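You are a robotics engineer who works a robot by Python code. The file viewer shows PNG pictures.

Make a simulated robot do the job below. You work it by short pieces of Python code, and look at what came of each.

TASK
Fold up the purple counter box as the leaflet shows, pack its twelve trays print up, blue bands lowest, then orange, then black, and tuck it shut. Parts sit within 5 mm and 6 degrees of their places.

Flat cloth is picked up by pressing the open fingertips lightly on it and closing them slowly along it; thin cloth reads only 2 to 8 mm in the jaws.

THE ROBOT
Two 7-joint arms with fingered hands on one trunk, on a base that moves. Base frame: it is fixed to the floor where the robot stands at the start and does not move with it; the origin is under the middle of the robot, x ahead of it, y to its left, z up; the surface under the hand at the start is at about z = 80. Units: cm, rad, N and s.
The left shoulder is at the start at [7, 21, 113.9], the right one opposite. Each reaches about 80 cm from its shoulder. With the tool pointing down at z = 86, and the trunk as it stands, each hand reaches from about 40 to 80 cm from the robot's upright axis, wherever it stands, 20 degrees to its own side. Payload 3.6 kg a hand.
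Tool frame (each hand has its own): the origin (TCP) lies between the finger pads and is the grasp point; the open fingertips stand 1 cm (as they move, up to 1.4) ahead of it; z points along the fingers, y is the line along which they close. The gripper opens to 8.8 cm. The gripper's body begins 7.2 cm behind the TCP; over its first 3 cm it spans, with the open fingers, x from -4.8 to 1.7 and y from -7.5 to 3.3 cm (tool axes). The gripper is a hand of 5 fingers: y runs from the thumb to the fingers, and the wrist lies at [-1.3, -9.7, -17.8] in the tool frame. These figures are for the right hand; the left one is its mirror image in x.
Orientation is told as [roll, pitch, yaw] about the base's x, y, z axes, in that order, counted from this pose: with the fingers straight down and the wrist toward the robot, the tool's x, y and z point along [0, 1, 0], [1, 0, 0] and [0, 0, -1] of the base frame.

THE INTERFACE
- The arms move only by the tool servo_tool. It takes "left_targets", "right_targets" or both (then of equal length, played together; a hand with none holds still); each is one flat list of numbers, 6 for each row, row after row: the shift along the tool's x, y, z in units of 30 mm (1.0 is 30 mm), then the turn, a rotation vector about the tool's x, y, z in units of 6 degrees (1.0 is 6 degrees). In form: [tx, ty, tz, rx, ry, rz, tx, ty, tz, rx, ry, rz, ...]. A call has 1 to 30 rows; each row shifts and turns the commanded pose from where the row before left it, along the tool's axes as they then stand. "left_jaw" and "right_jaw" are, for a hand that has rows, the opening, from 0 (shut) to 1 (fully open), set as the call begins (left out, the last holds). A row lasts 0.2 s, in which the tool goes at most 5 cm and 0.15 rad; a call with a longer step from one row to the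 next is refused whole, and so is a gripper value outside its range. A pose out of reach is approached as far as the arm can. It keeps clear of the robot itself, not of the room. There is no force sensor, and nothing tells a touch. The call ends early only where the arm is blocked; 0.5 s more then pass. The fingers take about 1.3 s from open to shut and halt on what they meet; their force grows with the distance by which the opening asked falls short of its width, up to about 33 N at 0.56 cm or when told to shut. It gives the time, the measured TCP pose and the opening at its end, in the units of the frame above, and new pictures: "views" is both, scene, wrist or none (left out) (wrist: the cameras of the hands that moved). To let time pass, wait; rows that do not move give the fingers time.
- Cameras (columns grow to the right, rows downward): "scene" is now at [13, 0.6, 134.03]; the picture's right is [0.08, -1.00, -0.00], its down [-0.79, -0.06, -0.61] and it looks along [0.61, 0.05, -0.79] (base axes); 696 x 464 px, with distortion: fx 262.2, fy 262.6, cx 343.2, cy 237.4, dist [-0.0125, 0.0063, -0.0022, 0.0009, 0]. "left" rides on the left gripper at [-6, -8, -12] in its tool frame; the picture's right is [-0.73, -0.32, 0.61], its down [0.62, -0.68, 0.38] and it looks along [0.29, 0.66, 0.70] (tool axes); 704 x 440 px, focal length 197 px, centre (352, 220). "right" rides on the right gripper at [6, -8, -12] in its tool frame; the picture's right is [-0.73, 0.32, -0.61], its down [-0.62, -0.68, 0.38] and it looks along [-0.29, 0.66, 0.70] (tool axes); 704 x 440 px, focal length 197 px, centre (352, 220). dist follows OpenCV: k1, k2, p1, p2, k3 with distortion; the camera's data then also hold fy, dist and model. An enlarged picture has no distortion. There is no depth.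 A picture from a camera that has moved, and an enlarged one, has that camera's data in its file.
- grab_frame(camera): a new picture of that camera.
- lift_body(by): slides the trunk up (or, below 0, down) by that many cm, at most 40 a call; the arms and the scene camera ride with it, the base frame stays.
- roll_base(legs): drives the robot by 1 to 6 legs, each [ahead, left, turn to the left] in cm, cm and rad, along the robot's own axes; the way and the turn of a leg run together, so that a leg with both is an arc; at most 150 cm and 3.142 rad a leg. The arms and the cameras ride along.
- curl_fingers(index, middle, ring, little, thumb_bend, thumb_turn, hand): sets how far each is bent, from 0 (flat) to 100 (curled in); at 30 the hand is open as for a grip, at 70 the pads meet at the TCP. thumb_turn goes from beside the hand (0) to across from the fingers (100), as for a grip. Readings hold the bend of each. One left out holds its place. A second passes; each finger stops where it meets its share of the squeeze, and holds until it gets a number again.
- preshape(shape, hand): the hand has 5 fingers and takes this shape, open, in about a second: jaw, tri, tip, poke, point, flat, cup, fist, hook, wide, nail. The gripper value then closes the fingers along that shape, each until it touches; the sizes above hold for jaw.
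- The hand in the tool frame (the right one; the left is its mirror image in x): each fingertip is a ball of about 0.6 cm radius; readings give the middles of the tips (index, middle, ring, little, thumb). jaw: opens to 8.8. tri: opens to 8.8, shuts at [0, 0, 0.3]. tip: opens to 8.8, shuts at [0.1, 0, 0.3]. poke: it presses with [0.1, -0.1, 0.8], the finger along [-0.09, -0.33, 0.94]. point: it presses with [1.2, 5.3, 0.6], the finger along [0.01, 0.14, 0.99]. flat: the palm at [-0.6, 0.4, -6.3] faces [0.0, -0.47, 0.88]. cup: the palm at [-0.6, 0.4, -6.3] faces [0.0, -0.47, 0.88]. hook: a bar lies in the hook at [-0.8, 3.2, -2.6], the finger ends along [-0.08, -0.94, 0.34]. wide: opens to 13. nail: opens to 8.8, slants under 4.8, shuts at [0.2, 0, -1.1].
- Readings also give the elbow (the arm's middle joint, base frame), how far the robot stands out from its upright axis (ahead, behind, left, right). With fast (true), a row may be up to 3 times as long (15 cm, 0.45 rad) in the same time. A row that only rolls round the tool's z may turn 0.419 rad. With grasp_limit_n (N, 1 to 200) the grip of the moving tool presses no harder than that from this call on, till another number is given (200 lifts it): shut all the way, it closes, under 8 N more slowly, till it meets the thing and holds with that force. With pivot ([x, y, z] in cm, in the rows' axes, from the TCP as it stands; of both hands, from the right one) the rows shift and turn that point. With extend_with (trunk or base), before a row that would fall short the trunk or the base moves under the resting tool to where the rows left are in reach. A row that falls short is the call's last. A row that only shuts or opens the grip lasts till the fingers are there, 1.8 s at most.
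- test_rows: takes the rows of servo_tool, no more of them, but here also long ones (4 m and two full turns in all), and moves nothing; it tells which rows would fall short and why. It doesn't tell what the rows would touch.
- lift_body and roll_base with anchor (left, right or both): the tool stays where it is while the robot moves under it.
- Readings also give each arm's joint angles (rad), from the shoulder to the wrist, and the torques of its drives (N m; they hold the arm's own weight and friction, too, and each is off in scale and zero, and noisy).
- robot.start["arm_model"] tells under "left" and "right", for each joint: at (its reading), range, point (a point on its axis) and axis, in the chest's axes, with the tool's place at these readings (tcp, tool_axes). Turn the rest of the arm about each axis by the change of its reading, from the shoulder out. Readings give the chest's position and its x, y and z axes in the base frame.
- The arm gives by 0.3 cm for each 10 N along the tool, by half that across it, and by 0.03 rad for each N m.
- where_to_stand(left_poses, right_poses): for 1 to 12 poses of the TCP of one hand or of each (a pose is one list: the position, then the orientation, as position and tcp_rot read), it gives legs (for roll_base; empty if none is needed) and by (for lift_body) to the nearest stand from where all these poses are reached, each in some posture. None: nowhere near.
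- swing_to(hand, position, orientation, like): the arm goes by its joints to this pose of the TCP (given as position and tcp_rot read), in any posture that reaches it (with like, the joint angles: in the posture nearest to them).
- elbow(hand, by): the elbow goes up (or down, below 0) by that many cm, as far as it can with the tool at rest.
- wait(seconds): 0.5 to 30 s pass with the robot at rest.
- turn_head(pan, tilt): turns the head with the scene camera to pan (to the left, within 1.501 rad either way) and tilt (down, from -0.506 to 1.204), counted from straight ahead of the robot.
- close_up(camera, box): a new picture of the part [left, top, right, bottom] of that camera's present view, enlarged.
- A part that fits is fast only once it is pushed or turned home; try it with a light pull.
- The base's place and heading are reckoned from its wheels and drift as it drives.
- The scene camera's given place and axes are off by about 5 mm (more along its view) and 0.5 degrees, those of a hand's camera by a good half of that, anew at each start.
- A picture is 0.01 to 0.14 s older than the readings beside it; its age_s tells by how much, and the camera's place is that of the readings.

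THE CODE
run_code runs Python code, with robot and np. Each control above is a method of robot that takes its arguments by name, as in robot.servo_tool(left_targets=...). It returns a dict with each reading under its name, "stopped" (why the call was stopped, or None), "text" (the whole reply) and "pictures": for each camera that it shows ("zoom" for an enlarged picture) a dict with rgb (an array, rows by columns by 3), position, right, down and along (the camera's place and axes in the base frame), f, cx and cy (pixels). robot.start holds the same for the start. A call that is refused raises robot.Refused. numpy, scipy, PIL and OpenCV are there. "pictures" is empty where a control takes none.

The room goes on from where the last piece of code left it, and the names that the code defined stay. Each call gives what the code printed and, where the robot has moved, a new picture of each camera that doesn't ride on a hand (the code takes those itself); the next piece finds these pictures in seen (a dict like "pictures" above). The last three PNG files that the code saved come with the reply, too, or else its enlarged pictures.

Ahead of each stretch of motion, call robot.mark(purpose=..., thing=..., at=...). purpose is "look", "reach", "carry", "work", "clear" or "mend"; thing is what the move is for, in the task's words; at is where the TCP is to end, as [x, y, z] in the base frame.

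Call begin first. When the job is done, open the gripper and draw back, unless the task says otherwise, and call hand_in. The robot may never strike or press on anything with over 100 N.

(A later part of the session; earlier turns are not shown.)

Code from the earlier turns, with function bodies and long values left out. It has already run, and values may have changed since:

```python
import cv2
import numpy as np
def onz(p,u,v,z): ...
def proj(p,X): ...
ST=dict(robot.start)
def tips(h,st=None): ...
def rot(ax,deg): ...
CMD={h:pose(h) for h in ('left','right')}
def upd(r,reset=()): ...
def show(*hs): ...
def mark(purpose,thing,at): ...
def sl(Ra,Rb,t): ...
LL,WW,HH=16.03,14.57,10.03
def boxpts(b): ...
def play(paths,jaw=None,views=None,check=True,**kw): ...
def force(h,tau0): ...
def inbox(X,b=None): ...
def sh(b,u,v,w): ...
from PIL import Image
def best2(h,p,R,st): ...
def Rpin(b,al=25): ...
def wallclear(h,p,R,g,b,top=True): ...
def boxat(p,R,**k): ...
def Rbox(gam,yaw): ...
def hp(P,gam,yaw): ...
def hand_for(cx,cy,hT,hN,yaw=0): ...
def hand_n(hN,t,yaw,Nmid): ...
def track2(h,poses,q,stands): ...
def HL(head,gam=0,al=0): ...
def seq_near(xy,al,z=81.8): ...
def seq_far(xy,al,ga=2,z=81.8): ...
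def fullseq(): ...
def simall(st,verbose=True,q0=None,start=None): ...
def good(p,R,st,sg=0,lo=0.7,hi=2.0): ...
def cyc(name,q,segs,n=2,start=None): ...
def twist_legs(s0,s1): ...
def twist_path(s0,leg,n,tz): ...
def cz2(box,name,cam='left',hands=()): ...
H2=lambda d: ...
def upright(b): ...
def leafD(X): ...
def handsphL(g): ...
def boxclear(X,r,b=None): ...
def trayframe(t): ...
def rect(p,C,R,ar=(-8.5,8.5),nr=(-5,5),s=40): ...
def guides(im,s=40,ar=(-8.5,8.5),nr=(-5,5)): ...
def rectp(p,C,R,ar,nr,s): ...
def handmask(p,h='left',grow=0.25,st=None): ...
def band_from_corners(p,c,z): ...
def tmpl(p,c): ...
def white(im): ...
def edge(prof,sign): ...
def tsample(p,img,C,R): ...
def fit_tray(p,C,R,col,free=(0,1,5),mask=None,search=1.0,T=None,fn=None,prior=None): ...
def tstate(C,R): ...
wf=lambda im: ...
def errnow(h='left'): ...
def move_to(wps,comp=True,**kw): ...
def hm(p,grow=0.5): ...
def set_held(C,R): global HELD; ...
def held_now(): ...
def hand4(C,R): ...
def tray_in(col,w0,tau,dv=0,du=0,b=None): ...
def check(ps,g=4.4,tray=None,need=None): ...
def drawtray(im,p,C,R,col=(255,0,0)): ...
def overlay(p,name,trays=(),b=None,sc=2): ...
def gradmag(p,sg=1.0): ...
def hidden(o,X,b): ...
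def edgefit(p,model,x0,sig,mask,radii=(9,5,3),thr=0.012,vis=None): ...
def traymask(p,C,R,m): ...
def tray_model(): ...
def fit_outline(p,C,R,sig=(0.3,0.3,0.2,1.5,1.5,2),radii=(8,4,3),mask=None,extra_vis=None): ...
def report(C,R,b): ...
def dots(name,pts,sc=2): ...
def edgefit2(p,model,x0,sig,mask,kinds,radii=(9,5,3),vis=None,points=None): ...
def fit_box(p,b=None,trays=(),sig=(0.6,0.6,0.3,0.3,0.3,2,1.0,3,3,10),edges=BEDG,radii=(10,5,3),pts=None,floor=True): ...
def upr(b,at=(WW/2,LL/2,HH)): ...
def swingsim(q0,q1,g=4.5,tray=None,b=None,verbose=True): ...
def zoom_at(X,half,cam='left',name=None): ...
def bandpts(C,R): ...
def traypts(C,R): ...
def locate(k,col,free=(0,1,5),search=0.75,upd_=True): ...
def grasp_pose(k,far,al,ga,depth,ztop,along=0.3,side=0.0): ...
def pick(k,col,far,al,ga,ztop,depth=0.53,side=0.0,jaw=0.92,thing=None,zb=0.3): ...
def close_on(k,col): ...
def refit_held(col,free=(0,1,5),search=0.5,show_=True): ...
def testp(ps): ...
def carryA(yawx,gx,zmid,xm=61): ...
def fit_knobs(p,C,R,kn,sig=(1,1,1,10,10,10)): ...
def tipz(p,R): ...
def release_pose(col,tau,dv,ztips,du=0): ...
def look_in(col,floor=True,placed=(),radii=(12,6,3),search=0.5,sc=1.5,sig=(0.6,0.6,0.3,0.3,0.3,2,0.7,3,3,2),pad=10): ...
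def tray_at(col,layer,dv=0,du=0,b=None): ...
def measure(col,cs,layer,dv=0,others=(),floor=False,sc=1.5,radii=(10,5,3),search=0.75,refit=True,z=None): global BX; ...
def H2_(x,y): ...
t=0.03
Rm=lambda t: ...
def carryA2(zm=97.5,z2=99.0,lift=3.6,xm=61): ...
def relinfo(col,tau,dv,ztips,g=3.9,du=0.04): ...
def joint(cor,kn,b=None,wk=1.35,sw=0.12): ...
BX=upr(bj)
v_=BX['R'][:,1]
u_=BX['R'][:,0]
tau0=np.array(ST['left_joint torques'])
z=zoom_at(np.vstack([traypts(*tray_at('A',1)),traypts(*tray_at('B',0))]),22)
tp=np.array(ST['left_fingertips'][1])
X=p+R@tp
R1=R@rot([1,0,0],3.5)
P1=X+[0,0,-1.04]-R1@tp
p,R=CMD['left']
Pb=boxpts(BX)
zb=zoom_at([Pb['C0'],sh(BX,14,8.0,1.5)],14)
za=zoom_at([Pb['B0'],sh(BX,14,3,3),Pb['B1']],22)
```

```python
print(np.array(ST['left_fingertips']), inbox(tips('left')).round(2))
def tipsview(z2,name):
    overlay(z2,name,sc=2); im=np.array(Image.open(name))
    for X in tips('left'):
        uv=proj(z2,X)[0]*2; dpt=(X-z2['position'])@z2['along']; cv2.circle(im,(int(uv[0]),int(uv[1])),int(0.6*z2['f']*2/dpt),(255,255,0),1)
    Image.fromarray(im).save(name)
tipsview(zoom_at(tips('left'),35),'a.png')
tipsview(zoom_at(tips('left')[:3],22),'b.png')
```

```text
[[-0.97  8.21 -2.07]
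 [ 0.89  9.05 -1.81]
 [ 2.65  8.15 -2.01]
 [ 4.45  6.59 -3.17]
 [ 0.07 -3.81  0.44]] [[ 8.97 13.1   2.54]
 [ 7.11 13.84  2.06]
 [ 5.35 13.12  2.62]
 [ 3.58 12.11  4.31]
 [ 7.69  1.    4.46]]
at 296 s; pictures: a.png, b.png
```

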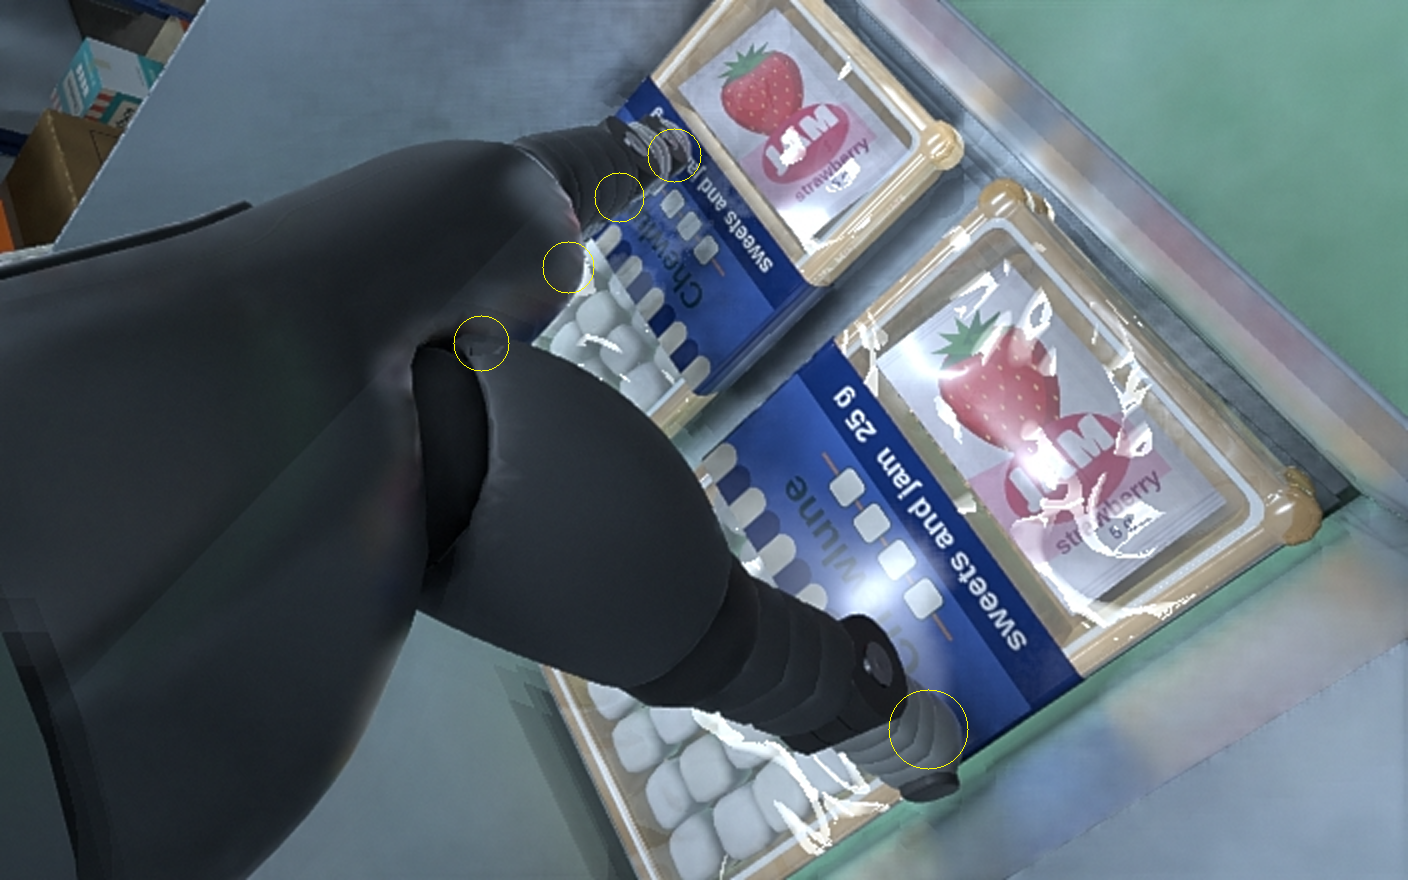

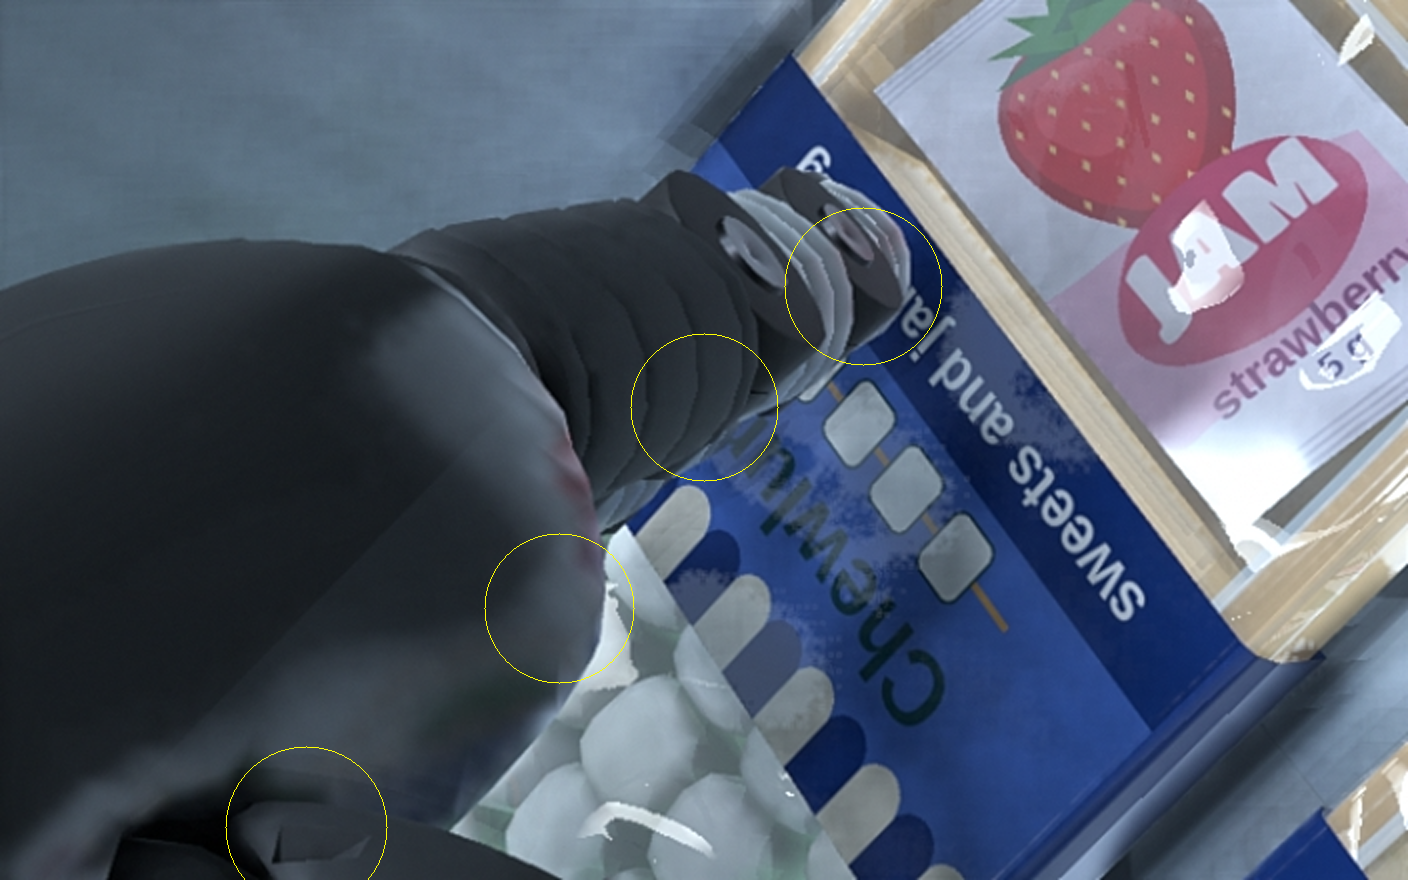

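```python
p,R=CMD['left']
play({'left':[(p+0.3*v_+[0,0,0.15],R),(p+0.65*v_+[0,0,0.05],R),(p+0.65*v_+[0,0,-0.2],R),(p+0.65*v_+[0,0,-0.36],R)]}); show('left')
print(ST['left_bend'],np.array(ST['left_fingertips'])[1],tips('left').round(2)); print(force('left',tau0).round(1))
```

```text
left p [63.91 16.64 83.62] z [ 0.35 -0.06 -0.94] y [-0.93  0.07 -0.35] err [0.08 0.06 0.1 ] 0.1deg gap 10.67 q [ 1.12  1.78 -2.11  1.38 -1.    0.92  0.21]
[0.0, 0.0, 0.0, 0.0, 32.0, 100.0] [ 0.95  9.37 -2.21] [[55.6  18.29 82.66]
 [54.31 16.47 82.44]
 [55.37 14.68 82.73]
 [56.28 12.84 84.42]
 [67.5  16.31 84.58]]
[ 0.1  0.3 -2. ]
at 298 s; pictures: scene
```

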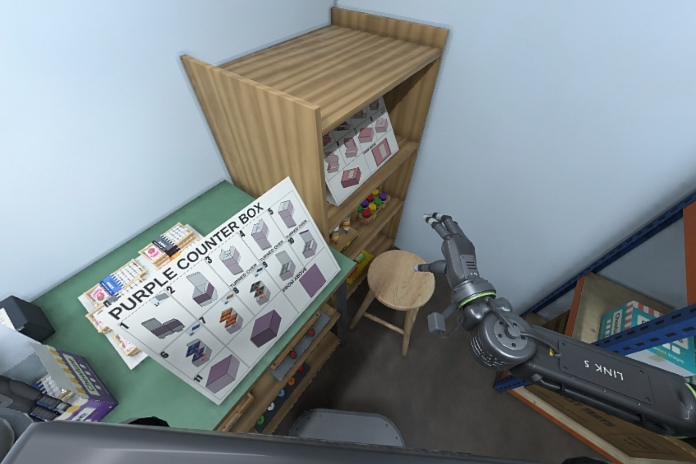

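```python
p,R=CMD['left']
play({'left':[(p+[0,0,-0.25],R),(p-0.3*v_+[0,0,-0.3],R),(p-0.6*v_+[0,0,-0.3],R)]}); show('left')
print(ST['left_bend'],np.array(ST['left_fingertips'])[:3],tips('left').round(2)); print(force('left',tau0).round(1))
zb=zoom_at([Pb['C0'],sh(BX,14,8.0,1.5)],14); overlay(zb,'b.png',sc=2)
za=zoom_at([Pb['B0'],sh(BX,14,3,3),Pb['B1']],22); overlay(za,'a.png',sc=1)
```

```text
left p [64.23 16.74 83.69] z [ 0.33 -0.06 -0.94] y [-0.94  0.07 -0.34] err [-0.2   0.19  0.47] 0.9deg gap 10.62 q [ 1.13  1.75 -2.12  1.33 -0.97  0.95  0.18]
[0.0, 1.0, 0.0, 0.0, 32.0, 100.0] [[-0.97  8.21 -2.07]
 [ 0.84  8.94 -1.64]
 [ 2.65  8.15 -2.01]] [[55.92 18.41 82.85]
 [55.21 16.64 82.26]
 [55.68 14.8  82.93]
 [56.6  12.97 84.61]
 [67.83 16.4  84.6 ]]
[ 4.3 -0.7 -8.4]
at 299 s; pictures: scene, b.png, a.png
```

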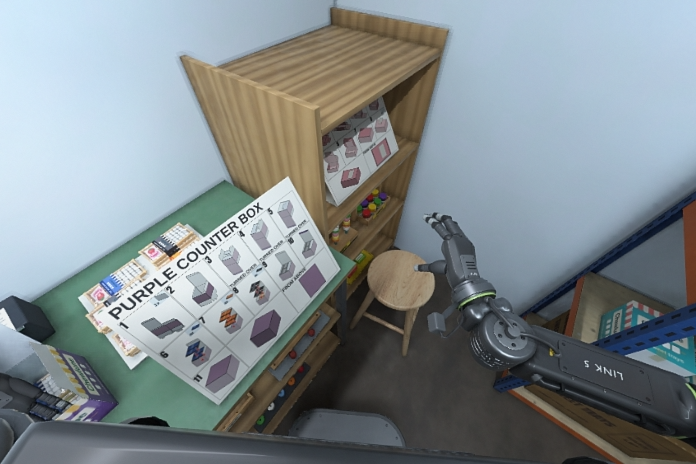

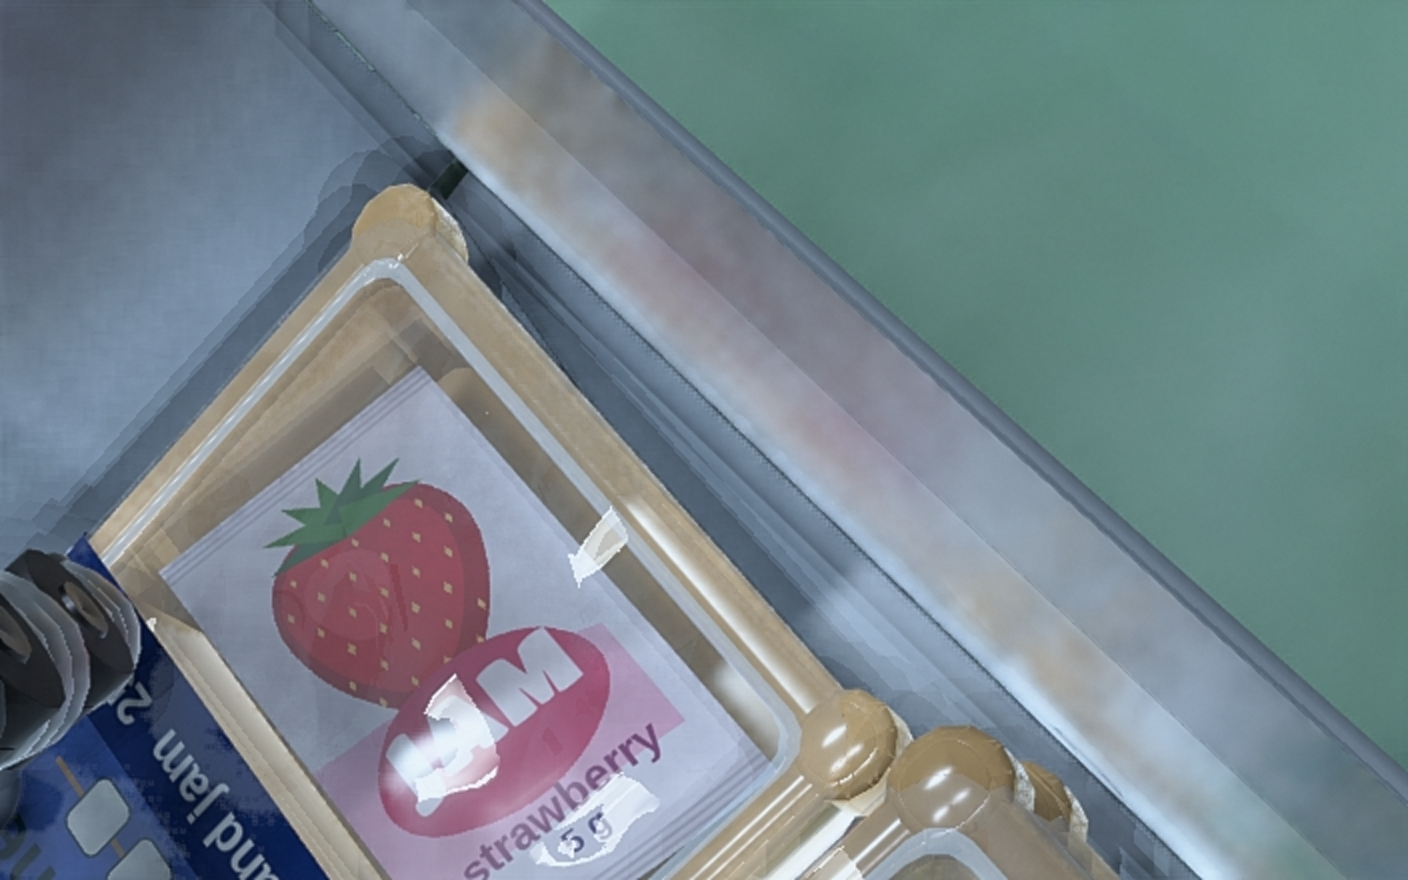

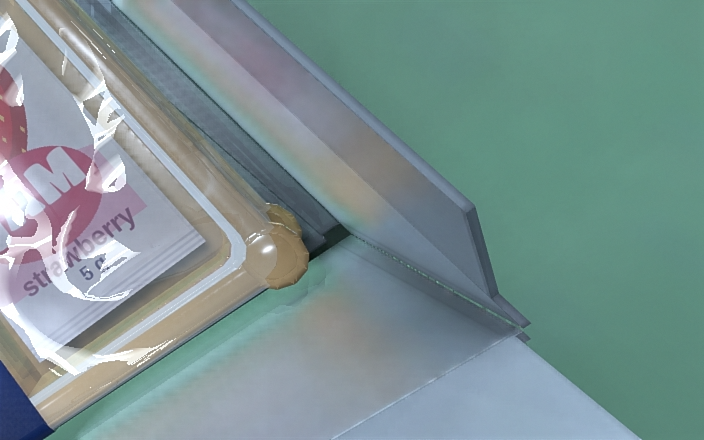

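```python
cor=[(za,(WW-t,t,0.0),np.array([350.,233])),(za,(WW-t,t,HH),np.array([522.,329])),(zb,(WW-t,LL-t,0),H2_(459,160))]
kn=[('A2',za,(1,-1),np.array([276.,258])),('A2',zb,(1,1),H2_(953,790)),('B1',zb,(1,-1),H2_(849,745)),('B1',zb,(1,1),H2_(402,231))]
bj=joint(cor,kn); print(bj['p'],bj['phi'],BX['p'])
```

```text
[-0.1   0.01  0.09 -0.07  0.16 -0.01  0.16  0.05] {'A2': array([7.07, 3.63, 0.66]), 'B1': array([ 6.99, 11.57, -0.28])}
[ 0.1  0.3 -0.  -0.  -0.1 -0.2 -0.1 -0.2  0.1  0.2  0.2 -0.  -0.2  0.1 -0.2 -0.9]
[68.51  8.53 80.38] 92.39701979462994 [68.63  8.53 80.3 ]
at 299 s; pictures: none, as the robot has not moved
```

```python
p,R=CMD['left']; T0=tips('left')[1].copy()
play({'left':[(p+0.28*v_+0.16*u_+[0,0,0.14],R),(p+0.56*v_+0.33*u_+[0,0,0.2],R)]}); show('left')
print(np.array(ST['left_fingertips'])[1],'tip moved uvw',((tips('left')[1]-T0)@BX['R']).round(2)); print(force('left',tau0).round(1))
zb=zoom_at([Pb['C0'],sh(BX,14,8.0,1.5)],14); overlay(zb,'b.png',sc=2)
za=zoom_at([Pb['B0'],sh(BX,14,3,3),Pb['B1']],22); overlay(za,'a.png',sc=1)
```

```text
left p [63.97 16.95 83.51] z [ 0.34 -0.06 -0.94] y [-0.94  0.07 -0.34] err [0.08 0.04 0.09] 0.4deg gap 10.61 q [ 1.15  1.78 -2.13  1.36 -1.    0.94  0.2 ]
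[ 0.79  9.21 -2.04] tip moved uvw [0.22 0.65 0.02]
[-0.3  0.8 -3.4]
at 300 s; pictures: scene, b.png, a.png
```

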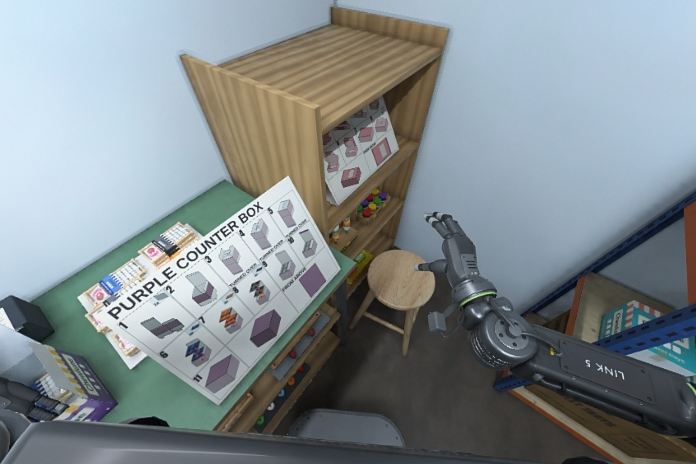

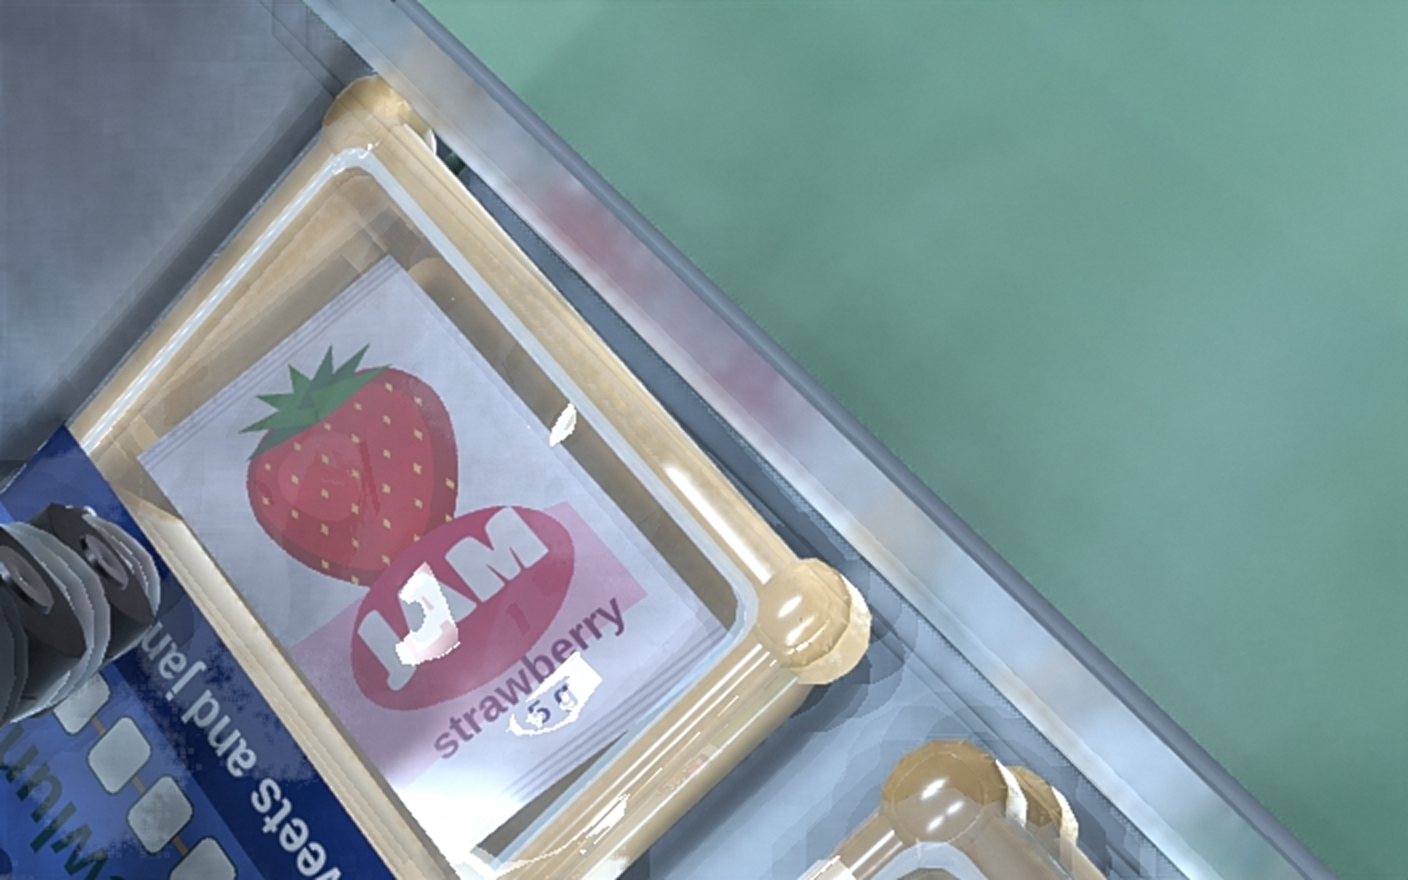

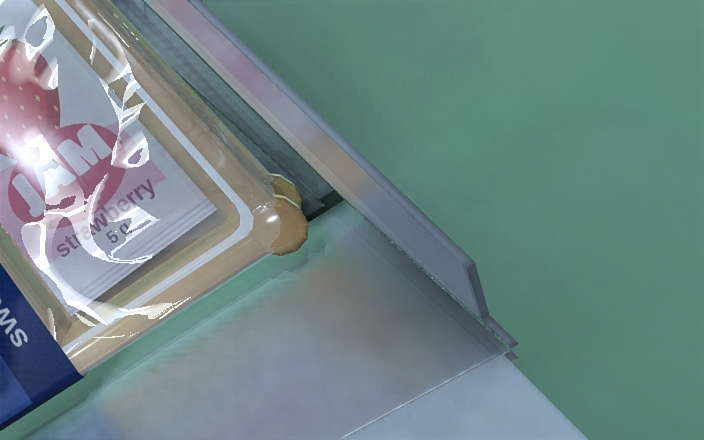

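```python
cor=[(za,(WW-t,t,HH),np.array([510.,351]))]
def knob_uv(p,uv,w,b=None):
    b=b or BX; X=onz(p,uv[0],uv[1],b['p'][2]+w); Y=inbox(X,b); Y[0]-=Y[1]/np.tan(np.radians(b['phi'])); return Y[:2]
def relB(z,a2,b1,b2): 
    A=knob_uv(z,H2_(*a2),3.0); B1_=knob_uv(z,H2_(*b1),1.38); B2_=knob_uv(z,H2_(*b2),1.38); d=(B1_+B2_)/2-A; print('B1 u %.2f v %.2f'%(7.07+d[0],3.63+3.18+d[1]),(B2_-B1_).round(2))
relB(zb,(944,802),(812,615),(372,118))
p,R=CMD['left']; T0=tips('left')[1].copy()
play({'left':[(p+[0,0,0.25],R)]}); show('left')
print(np.array(ST['left_fingertips'])[1],'tip moved uvw',((tips('left')[1]-T0)@BX['R']).round(2)); print(force('left',tau0).round(1))
zb=zoom_at([Pb['C0'],sh(BX,14,8.0,1.5)],14); overlay(zb,'b.png',sc=2)
```

```text
B1 u 7.38 v 12.50 [0.27 6.5 ]
left p [63.9  17.03 83.66] z [ 0.35 -0.06 -0.94] y [-0.93  0.07 -0.35] err [ 0.01  0.12 -0.01] 0.2deg gap 10.69 q [ 1.15  1.79 -2.13  1.37 -1.01  0.94  0.21]
[ 0.92  9.18 -1.95] tip moved uvw [-0.06  0.01  0.03]
[ 0.4 -0.4 -1.8]
at 301 s; pictures: scene, b.png
```

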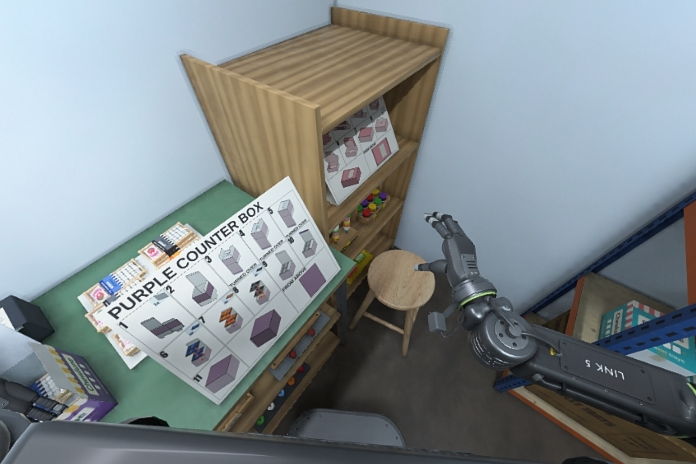

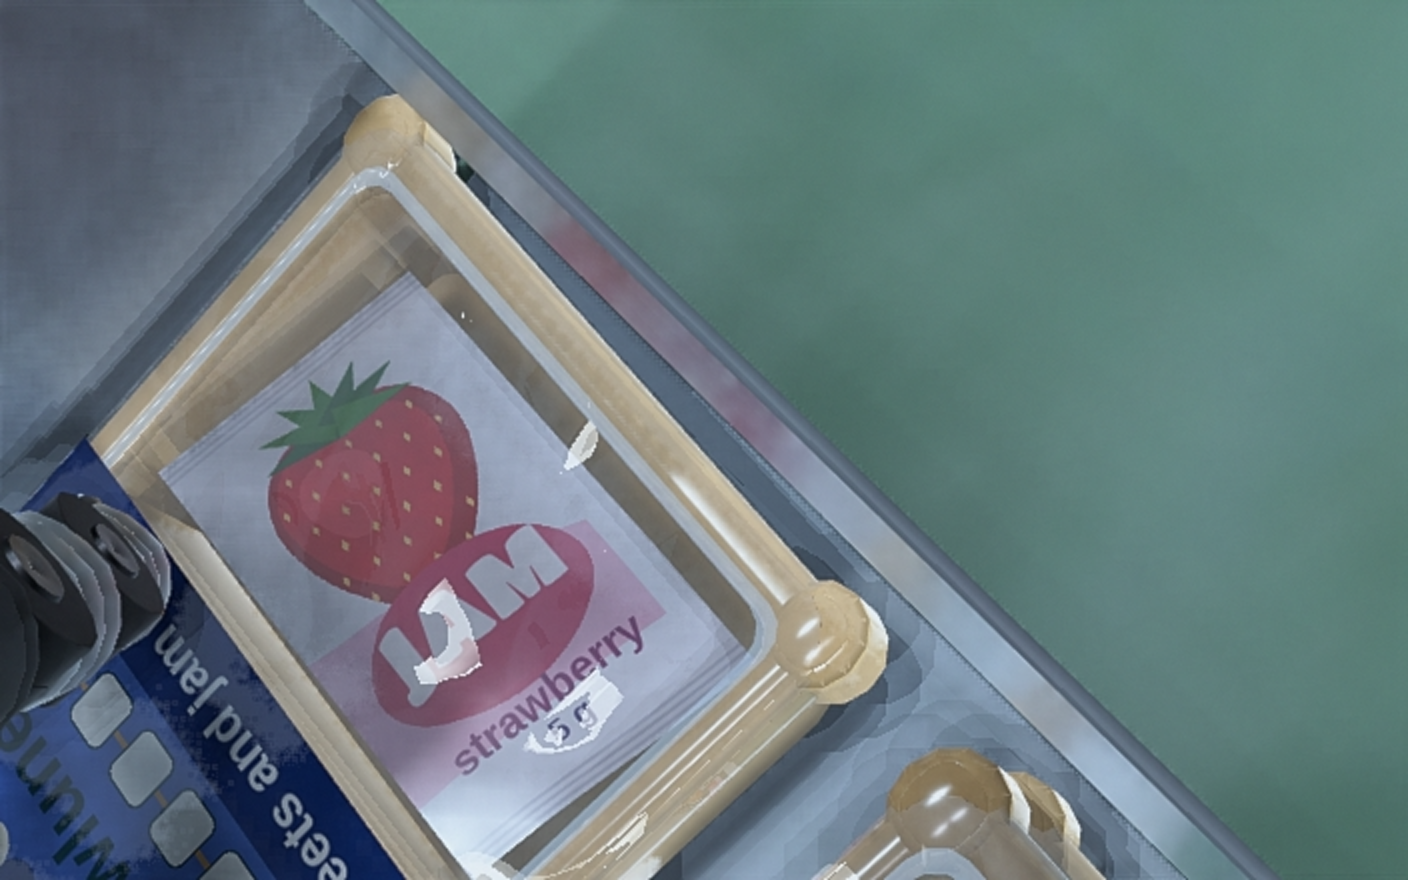

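```python
relB(zb,(950,808),(830,637),(390,137))
p,R=CMD['left']; T0=tips('left')[1].copy()
play({'left':[(p-0.22*v_-0.03*u_,R)]}); show('left')
print(np.array(ST['left_fingertips'])[1],'tip moved uvw',((tips('left')[1]-T0)@BX['R']).round(2)); print(force('left',tau0).round(1))
zb=zoom_at([Pb['C0'],sh(BX,14,8.0,1.5)],14); overlay(zb,'b.png',sc=2)
```

```text
B1 u 7.35 v 12.32 [0.27 6.49]
left p [64.05 16.93 83.68] z [ 0.35 -0.06 -0.94] y [-0.93  0.07 -0.35] err [-0.06  0.06  0.01] 0.2deg gap 10.68 q [ 1.15  1.78 -2.12  1.37 -1.01  0.94  0.2 ]
[ 0.92  8.93 -1.73] tip moved uvw [-0.06 -0.46 -0.11]
[ 1.3 -0.3 -1.1]
at 302 s; pictures: scene, b.png
```

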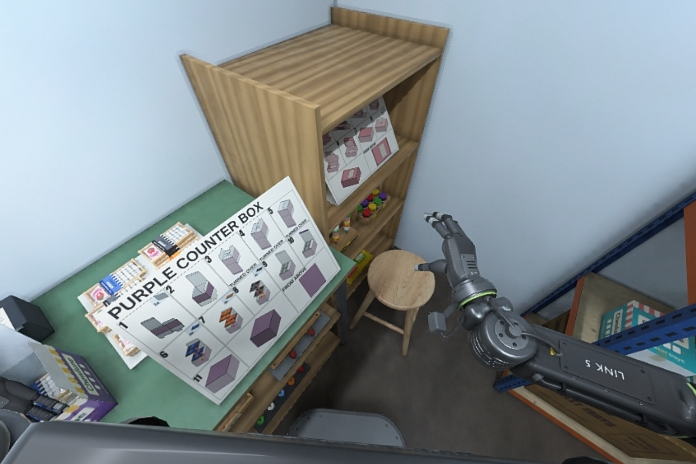

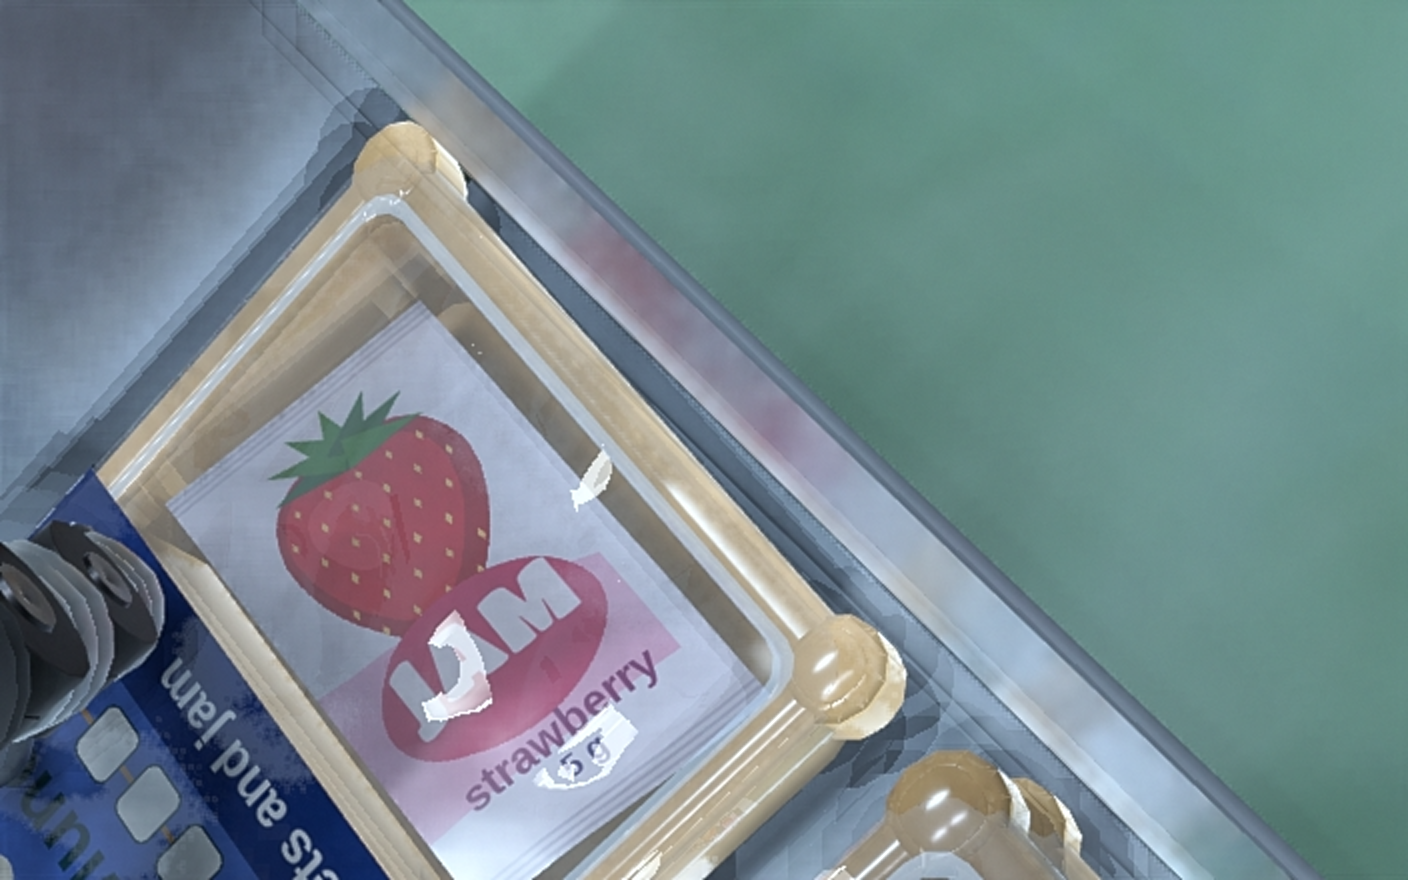

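```python
relB(zb,(949,812),(843,670),(404,165))
p,R=CMD['left']; tp=np.array(ST['left_fingertips'][4]); X=p+R@tp; print(inbox(X).round(2),X)
R1=R@rot([1,0,0],-6.5); Xt=X+0.35*v_-0.3*u_; Xt[2]=84.05-0.15; P1=Xt-R1@tp
print(inbox(P1+np.array(ST['left_fingertips'])@R1.T).round(2),P1)
o=check([(P1,R1),(P1+0.5*v_,R1)],3.8)
Pm=X+[0,0,0.15]-R@rot([1,0,0],-2.5)@tp
mark('mend','upper blue tray in the back column',P1)
play({'left':[(Pm,R@rot([1,0,0],-2.5)),(P1+[0,0,0.6],R1),(P1+[0,0,0.2],R1),(P1,R1)]}); show('left')
print(ST['left_bend'],np.array(ST['left_fingertips'])[4],tips('left').round(2)); print(force('left',tau0).round(1))
tipsview(zoom_at(tips('left'),45),'a.png')
```

```text
B1 u 7.32 v 12.05 [0.32 6.42]
[7.93 1.44 4.33] [67.69 16.54 84.63]
[[ 8.9  13.92  3.04]
 [ 7.01 14.58  2.59]
 [ 5.28 13.93  3.11]
 [ 3.5  12.74  4.67]
 [ 7.63  1.79  3.6 ]] [63.65 16.61 83.35]
rows 2 {'Kw': (1.1, 'th', 0), 'l': (2.3, 'thP+', 0)} arm: m 0.35 clr 18.9 err 0.0 [ 1.16  1.71 -2.16  1.28 -0.93  1.06  0.15] [ 49.  20. 125.]
left p [63.65 16.71 83.45] z [ 0.24 -0.05 -0.97] y [-0.97  0.08 -0.24] err [-0.   0.1  0.1] 0.3deg gap 10.94 q [ 1.15  1.71 -2.15  1.25 -0.91  1.06  0.14]
[0.0, 0.0, 0.0, 0.0, 32.0, 100.0] [ 0.4  -3.93  0.28] [[55.29 18.39 83.47]
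 [54.49 16.6  82.92]
 [55.06 14.78 83.52]
 [56.15 12.92 85.07]
 [67.49 16.   84.13]]
[ 0.   0.2 -1.1]
at 303 s; pictures: scene, a.png
```

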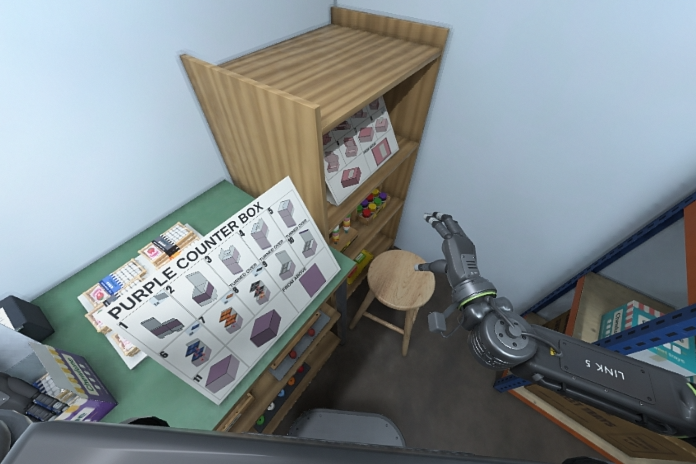

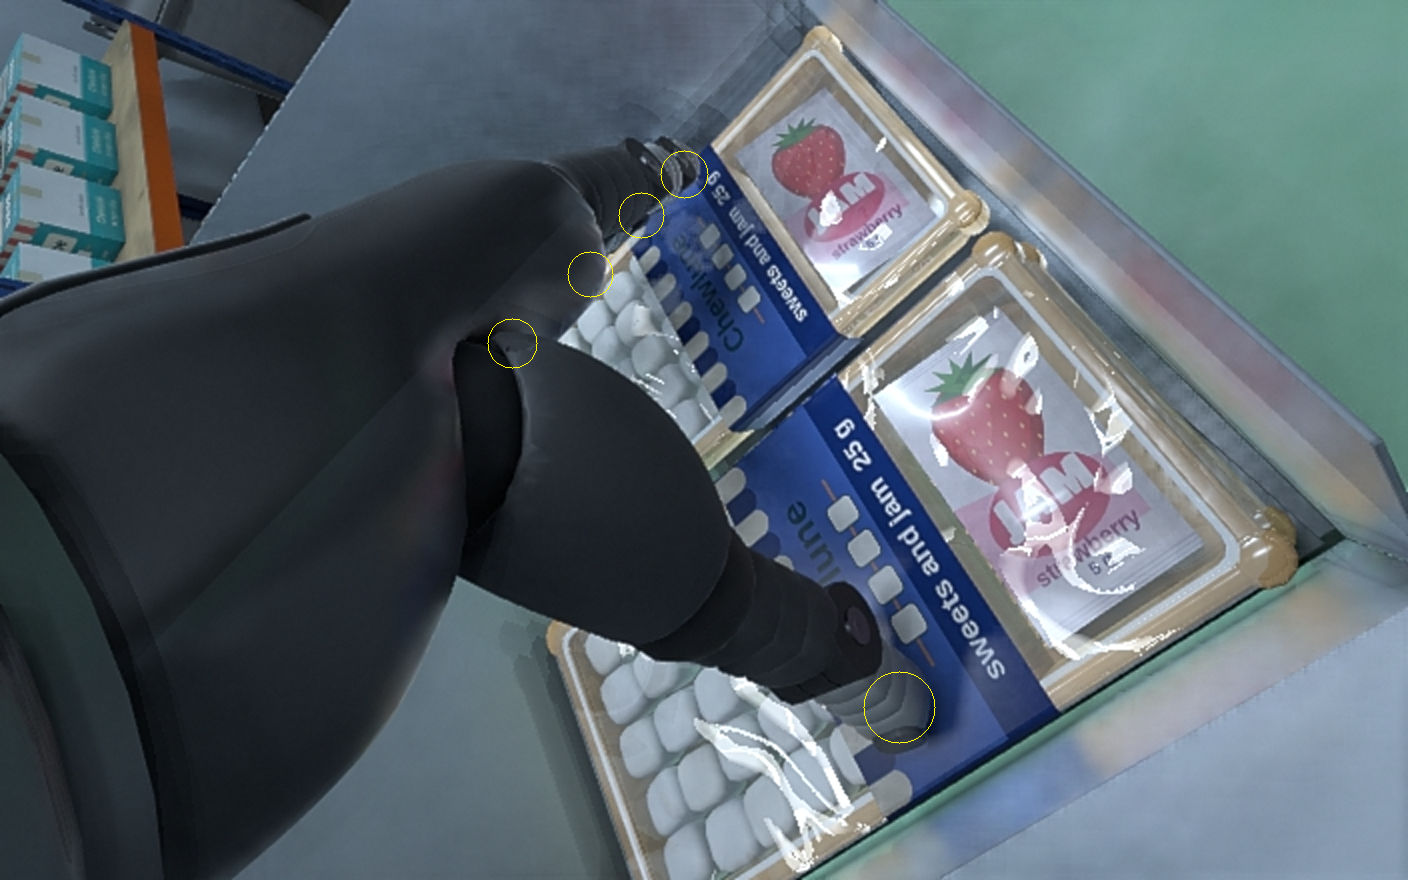

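```python
p,R=CMD['left']; T0=tips('left')[4].copy()
play({'left':[(p+0.2*v_+0.12*u_+[0,0,-0.1],R),(p+0.42*v_+0.25*u_+[0,0,-0.1],R)]}); show('left')
print(np.array(ST['left_fingertips'])[4],'tip moved uvw',((tips('left')[4]-T0)@BX['R']).round(2)); print(force('left',tau0).round(1))
zb=zoom_at([Pb['C0'],sh(BX,14,7.0,3)],16); overlay(zb,'b.png',sc=2)
za=zoom_at([Pb['B0'],sh(BX,14,3,3),Pb['B1']],22); overlay(za,'a.png',sc=2)
```

```text
left p [63.4  16.97 83.18] z [ 0.24 -0.05 -0.97] y [-0.97  0.08 -0.24] err [ 0.15  0.08 -0.07] 0.3deg gap 11.14 q [ 1.14  1.71 -2.16  1.26 -0.91  1.05  0.14]
[ 0.67 -4.19  0.21] tip moved uvw [-0.03  0.04 -0.13]
[-0.1  0.1 -0.4]
at 304 s; pictures: scene, b.png, a.png
```

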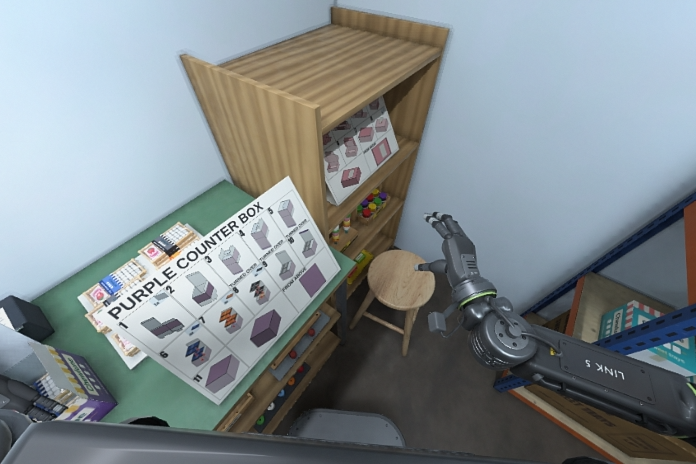

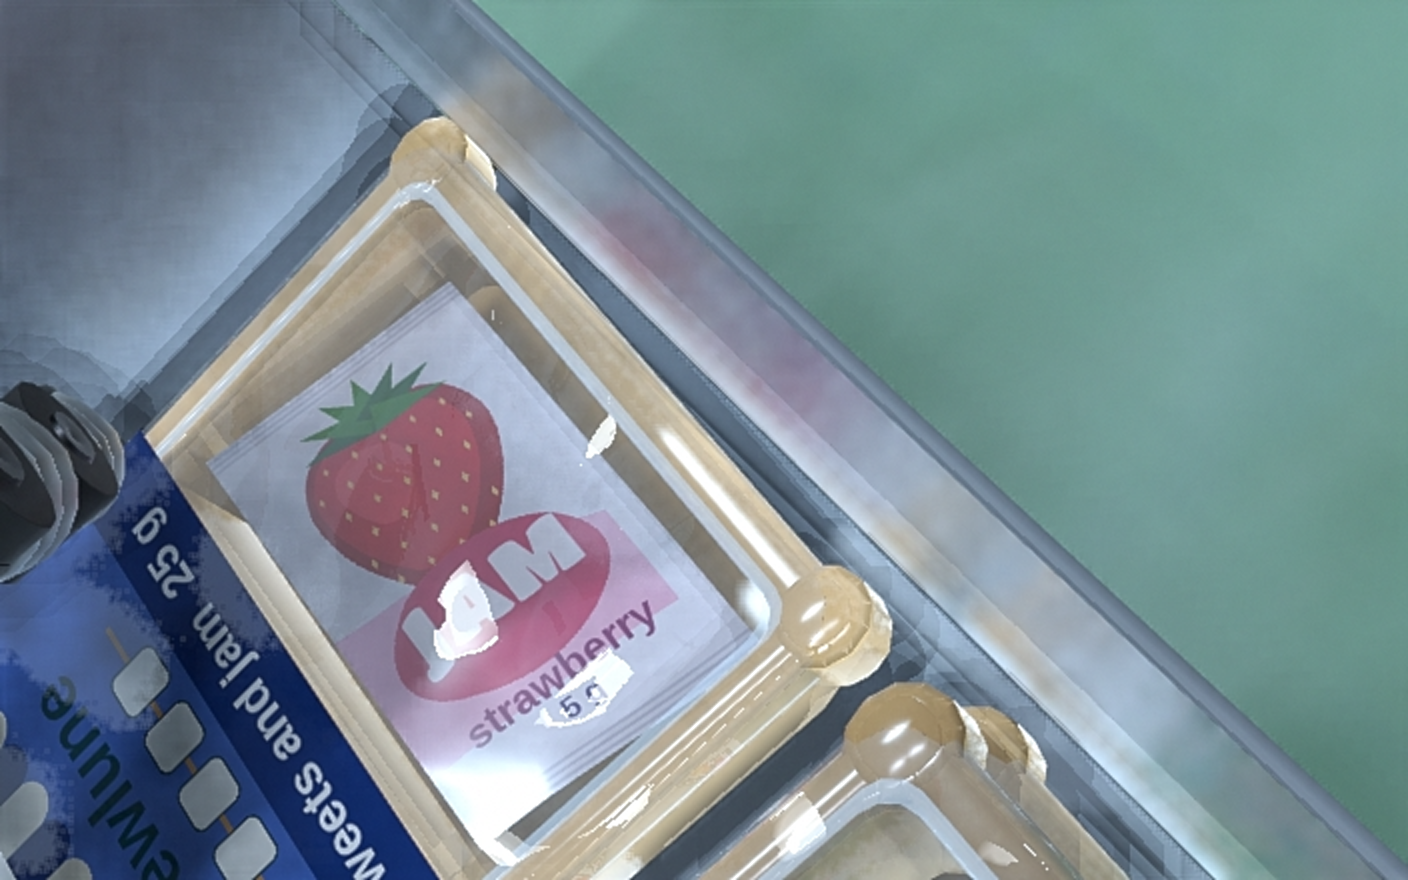

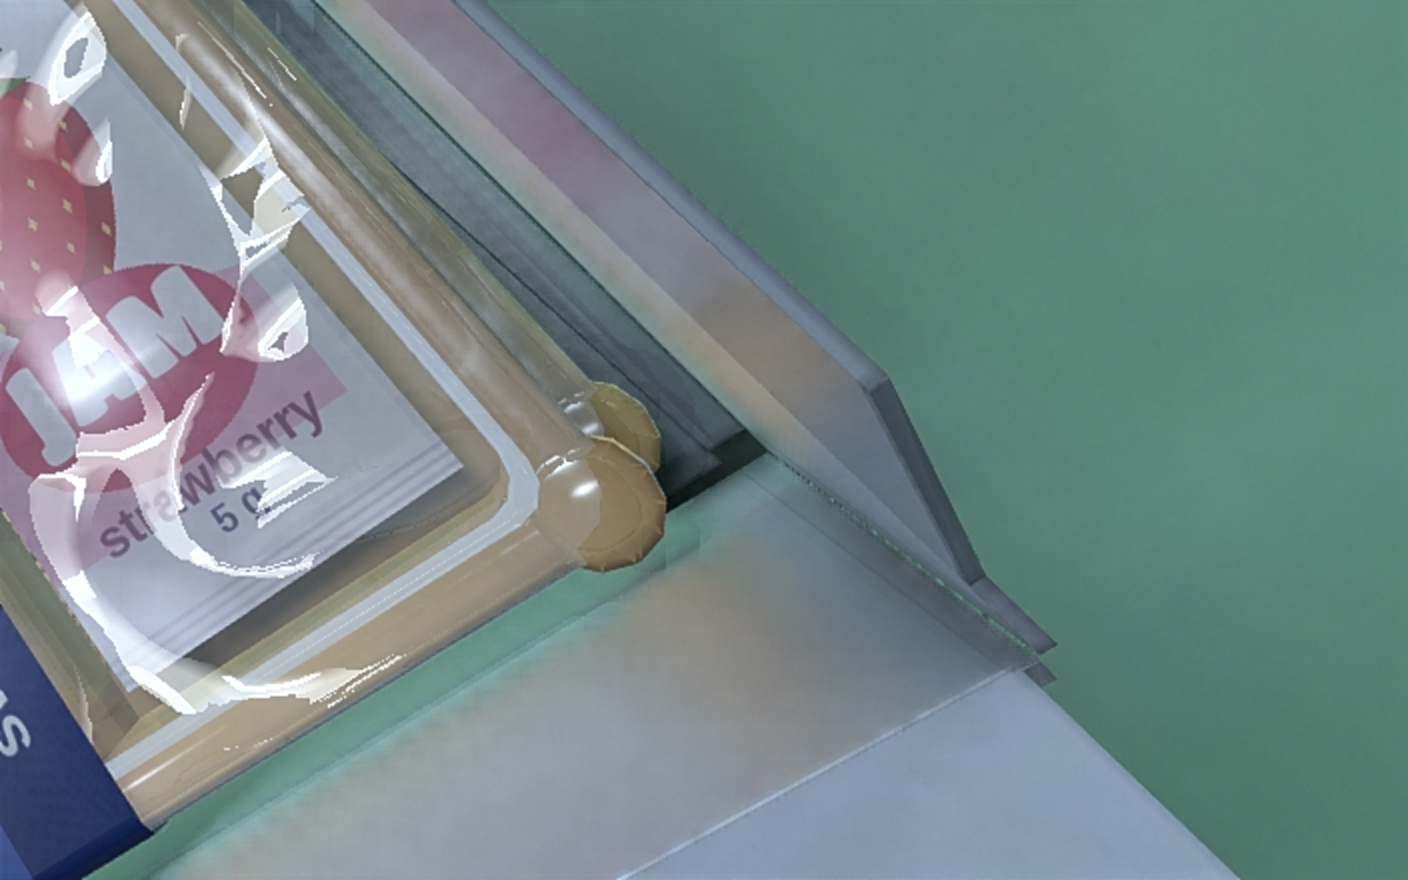

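```python
p,R=CMD['left']; T0=tips('left')[4].copy()
play({'left':[(p-0.3*u_,R)]})
upd(robot.curl_fingers(hand='left',thumb_bend=41)); show('left')
print(ST['left_bend'],np.array(ST['left_fingertips'])[4],'tip moved uvw',((tips('left')[4]-T0)@BX['R']).round(2)); print(force('left',tau0).round(1))
zb=zoom_at([Pb['C0'],sh(BX,14,7.0,3)],16); overlay(zb,'b.png',sc=2)
za=zoom_at([Pb['B0'],sh(BX,14,3,3),Pb['B1']],22); overlay(za,'a.png',sc=2)
```

```text
left p [63.24 16.71 83.2 ] z [ 0.24 -0.05 -0.97] y [-0.97  0.08 -0.24] err [ 0.01  0.12 -0.05] 0.3deg gap 11.23 q [ 1.14  1.72 -2.15  1.28 -0.92  1.05  0.15]
[0.0, 0.0, 0.0, 0.0, 32.0, 100.0] [ 0.15 -4.36  0.19] tip moved uvw [ 0.25 -0.03  0.07]
[0.2 0.3 1.4]
at 306 s; pictures: scene, b.png, a.png
```

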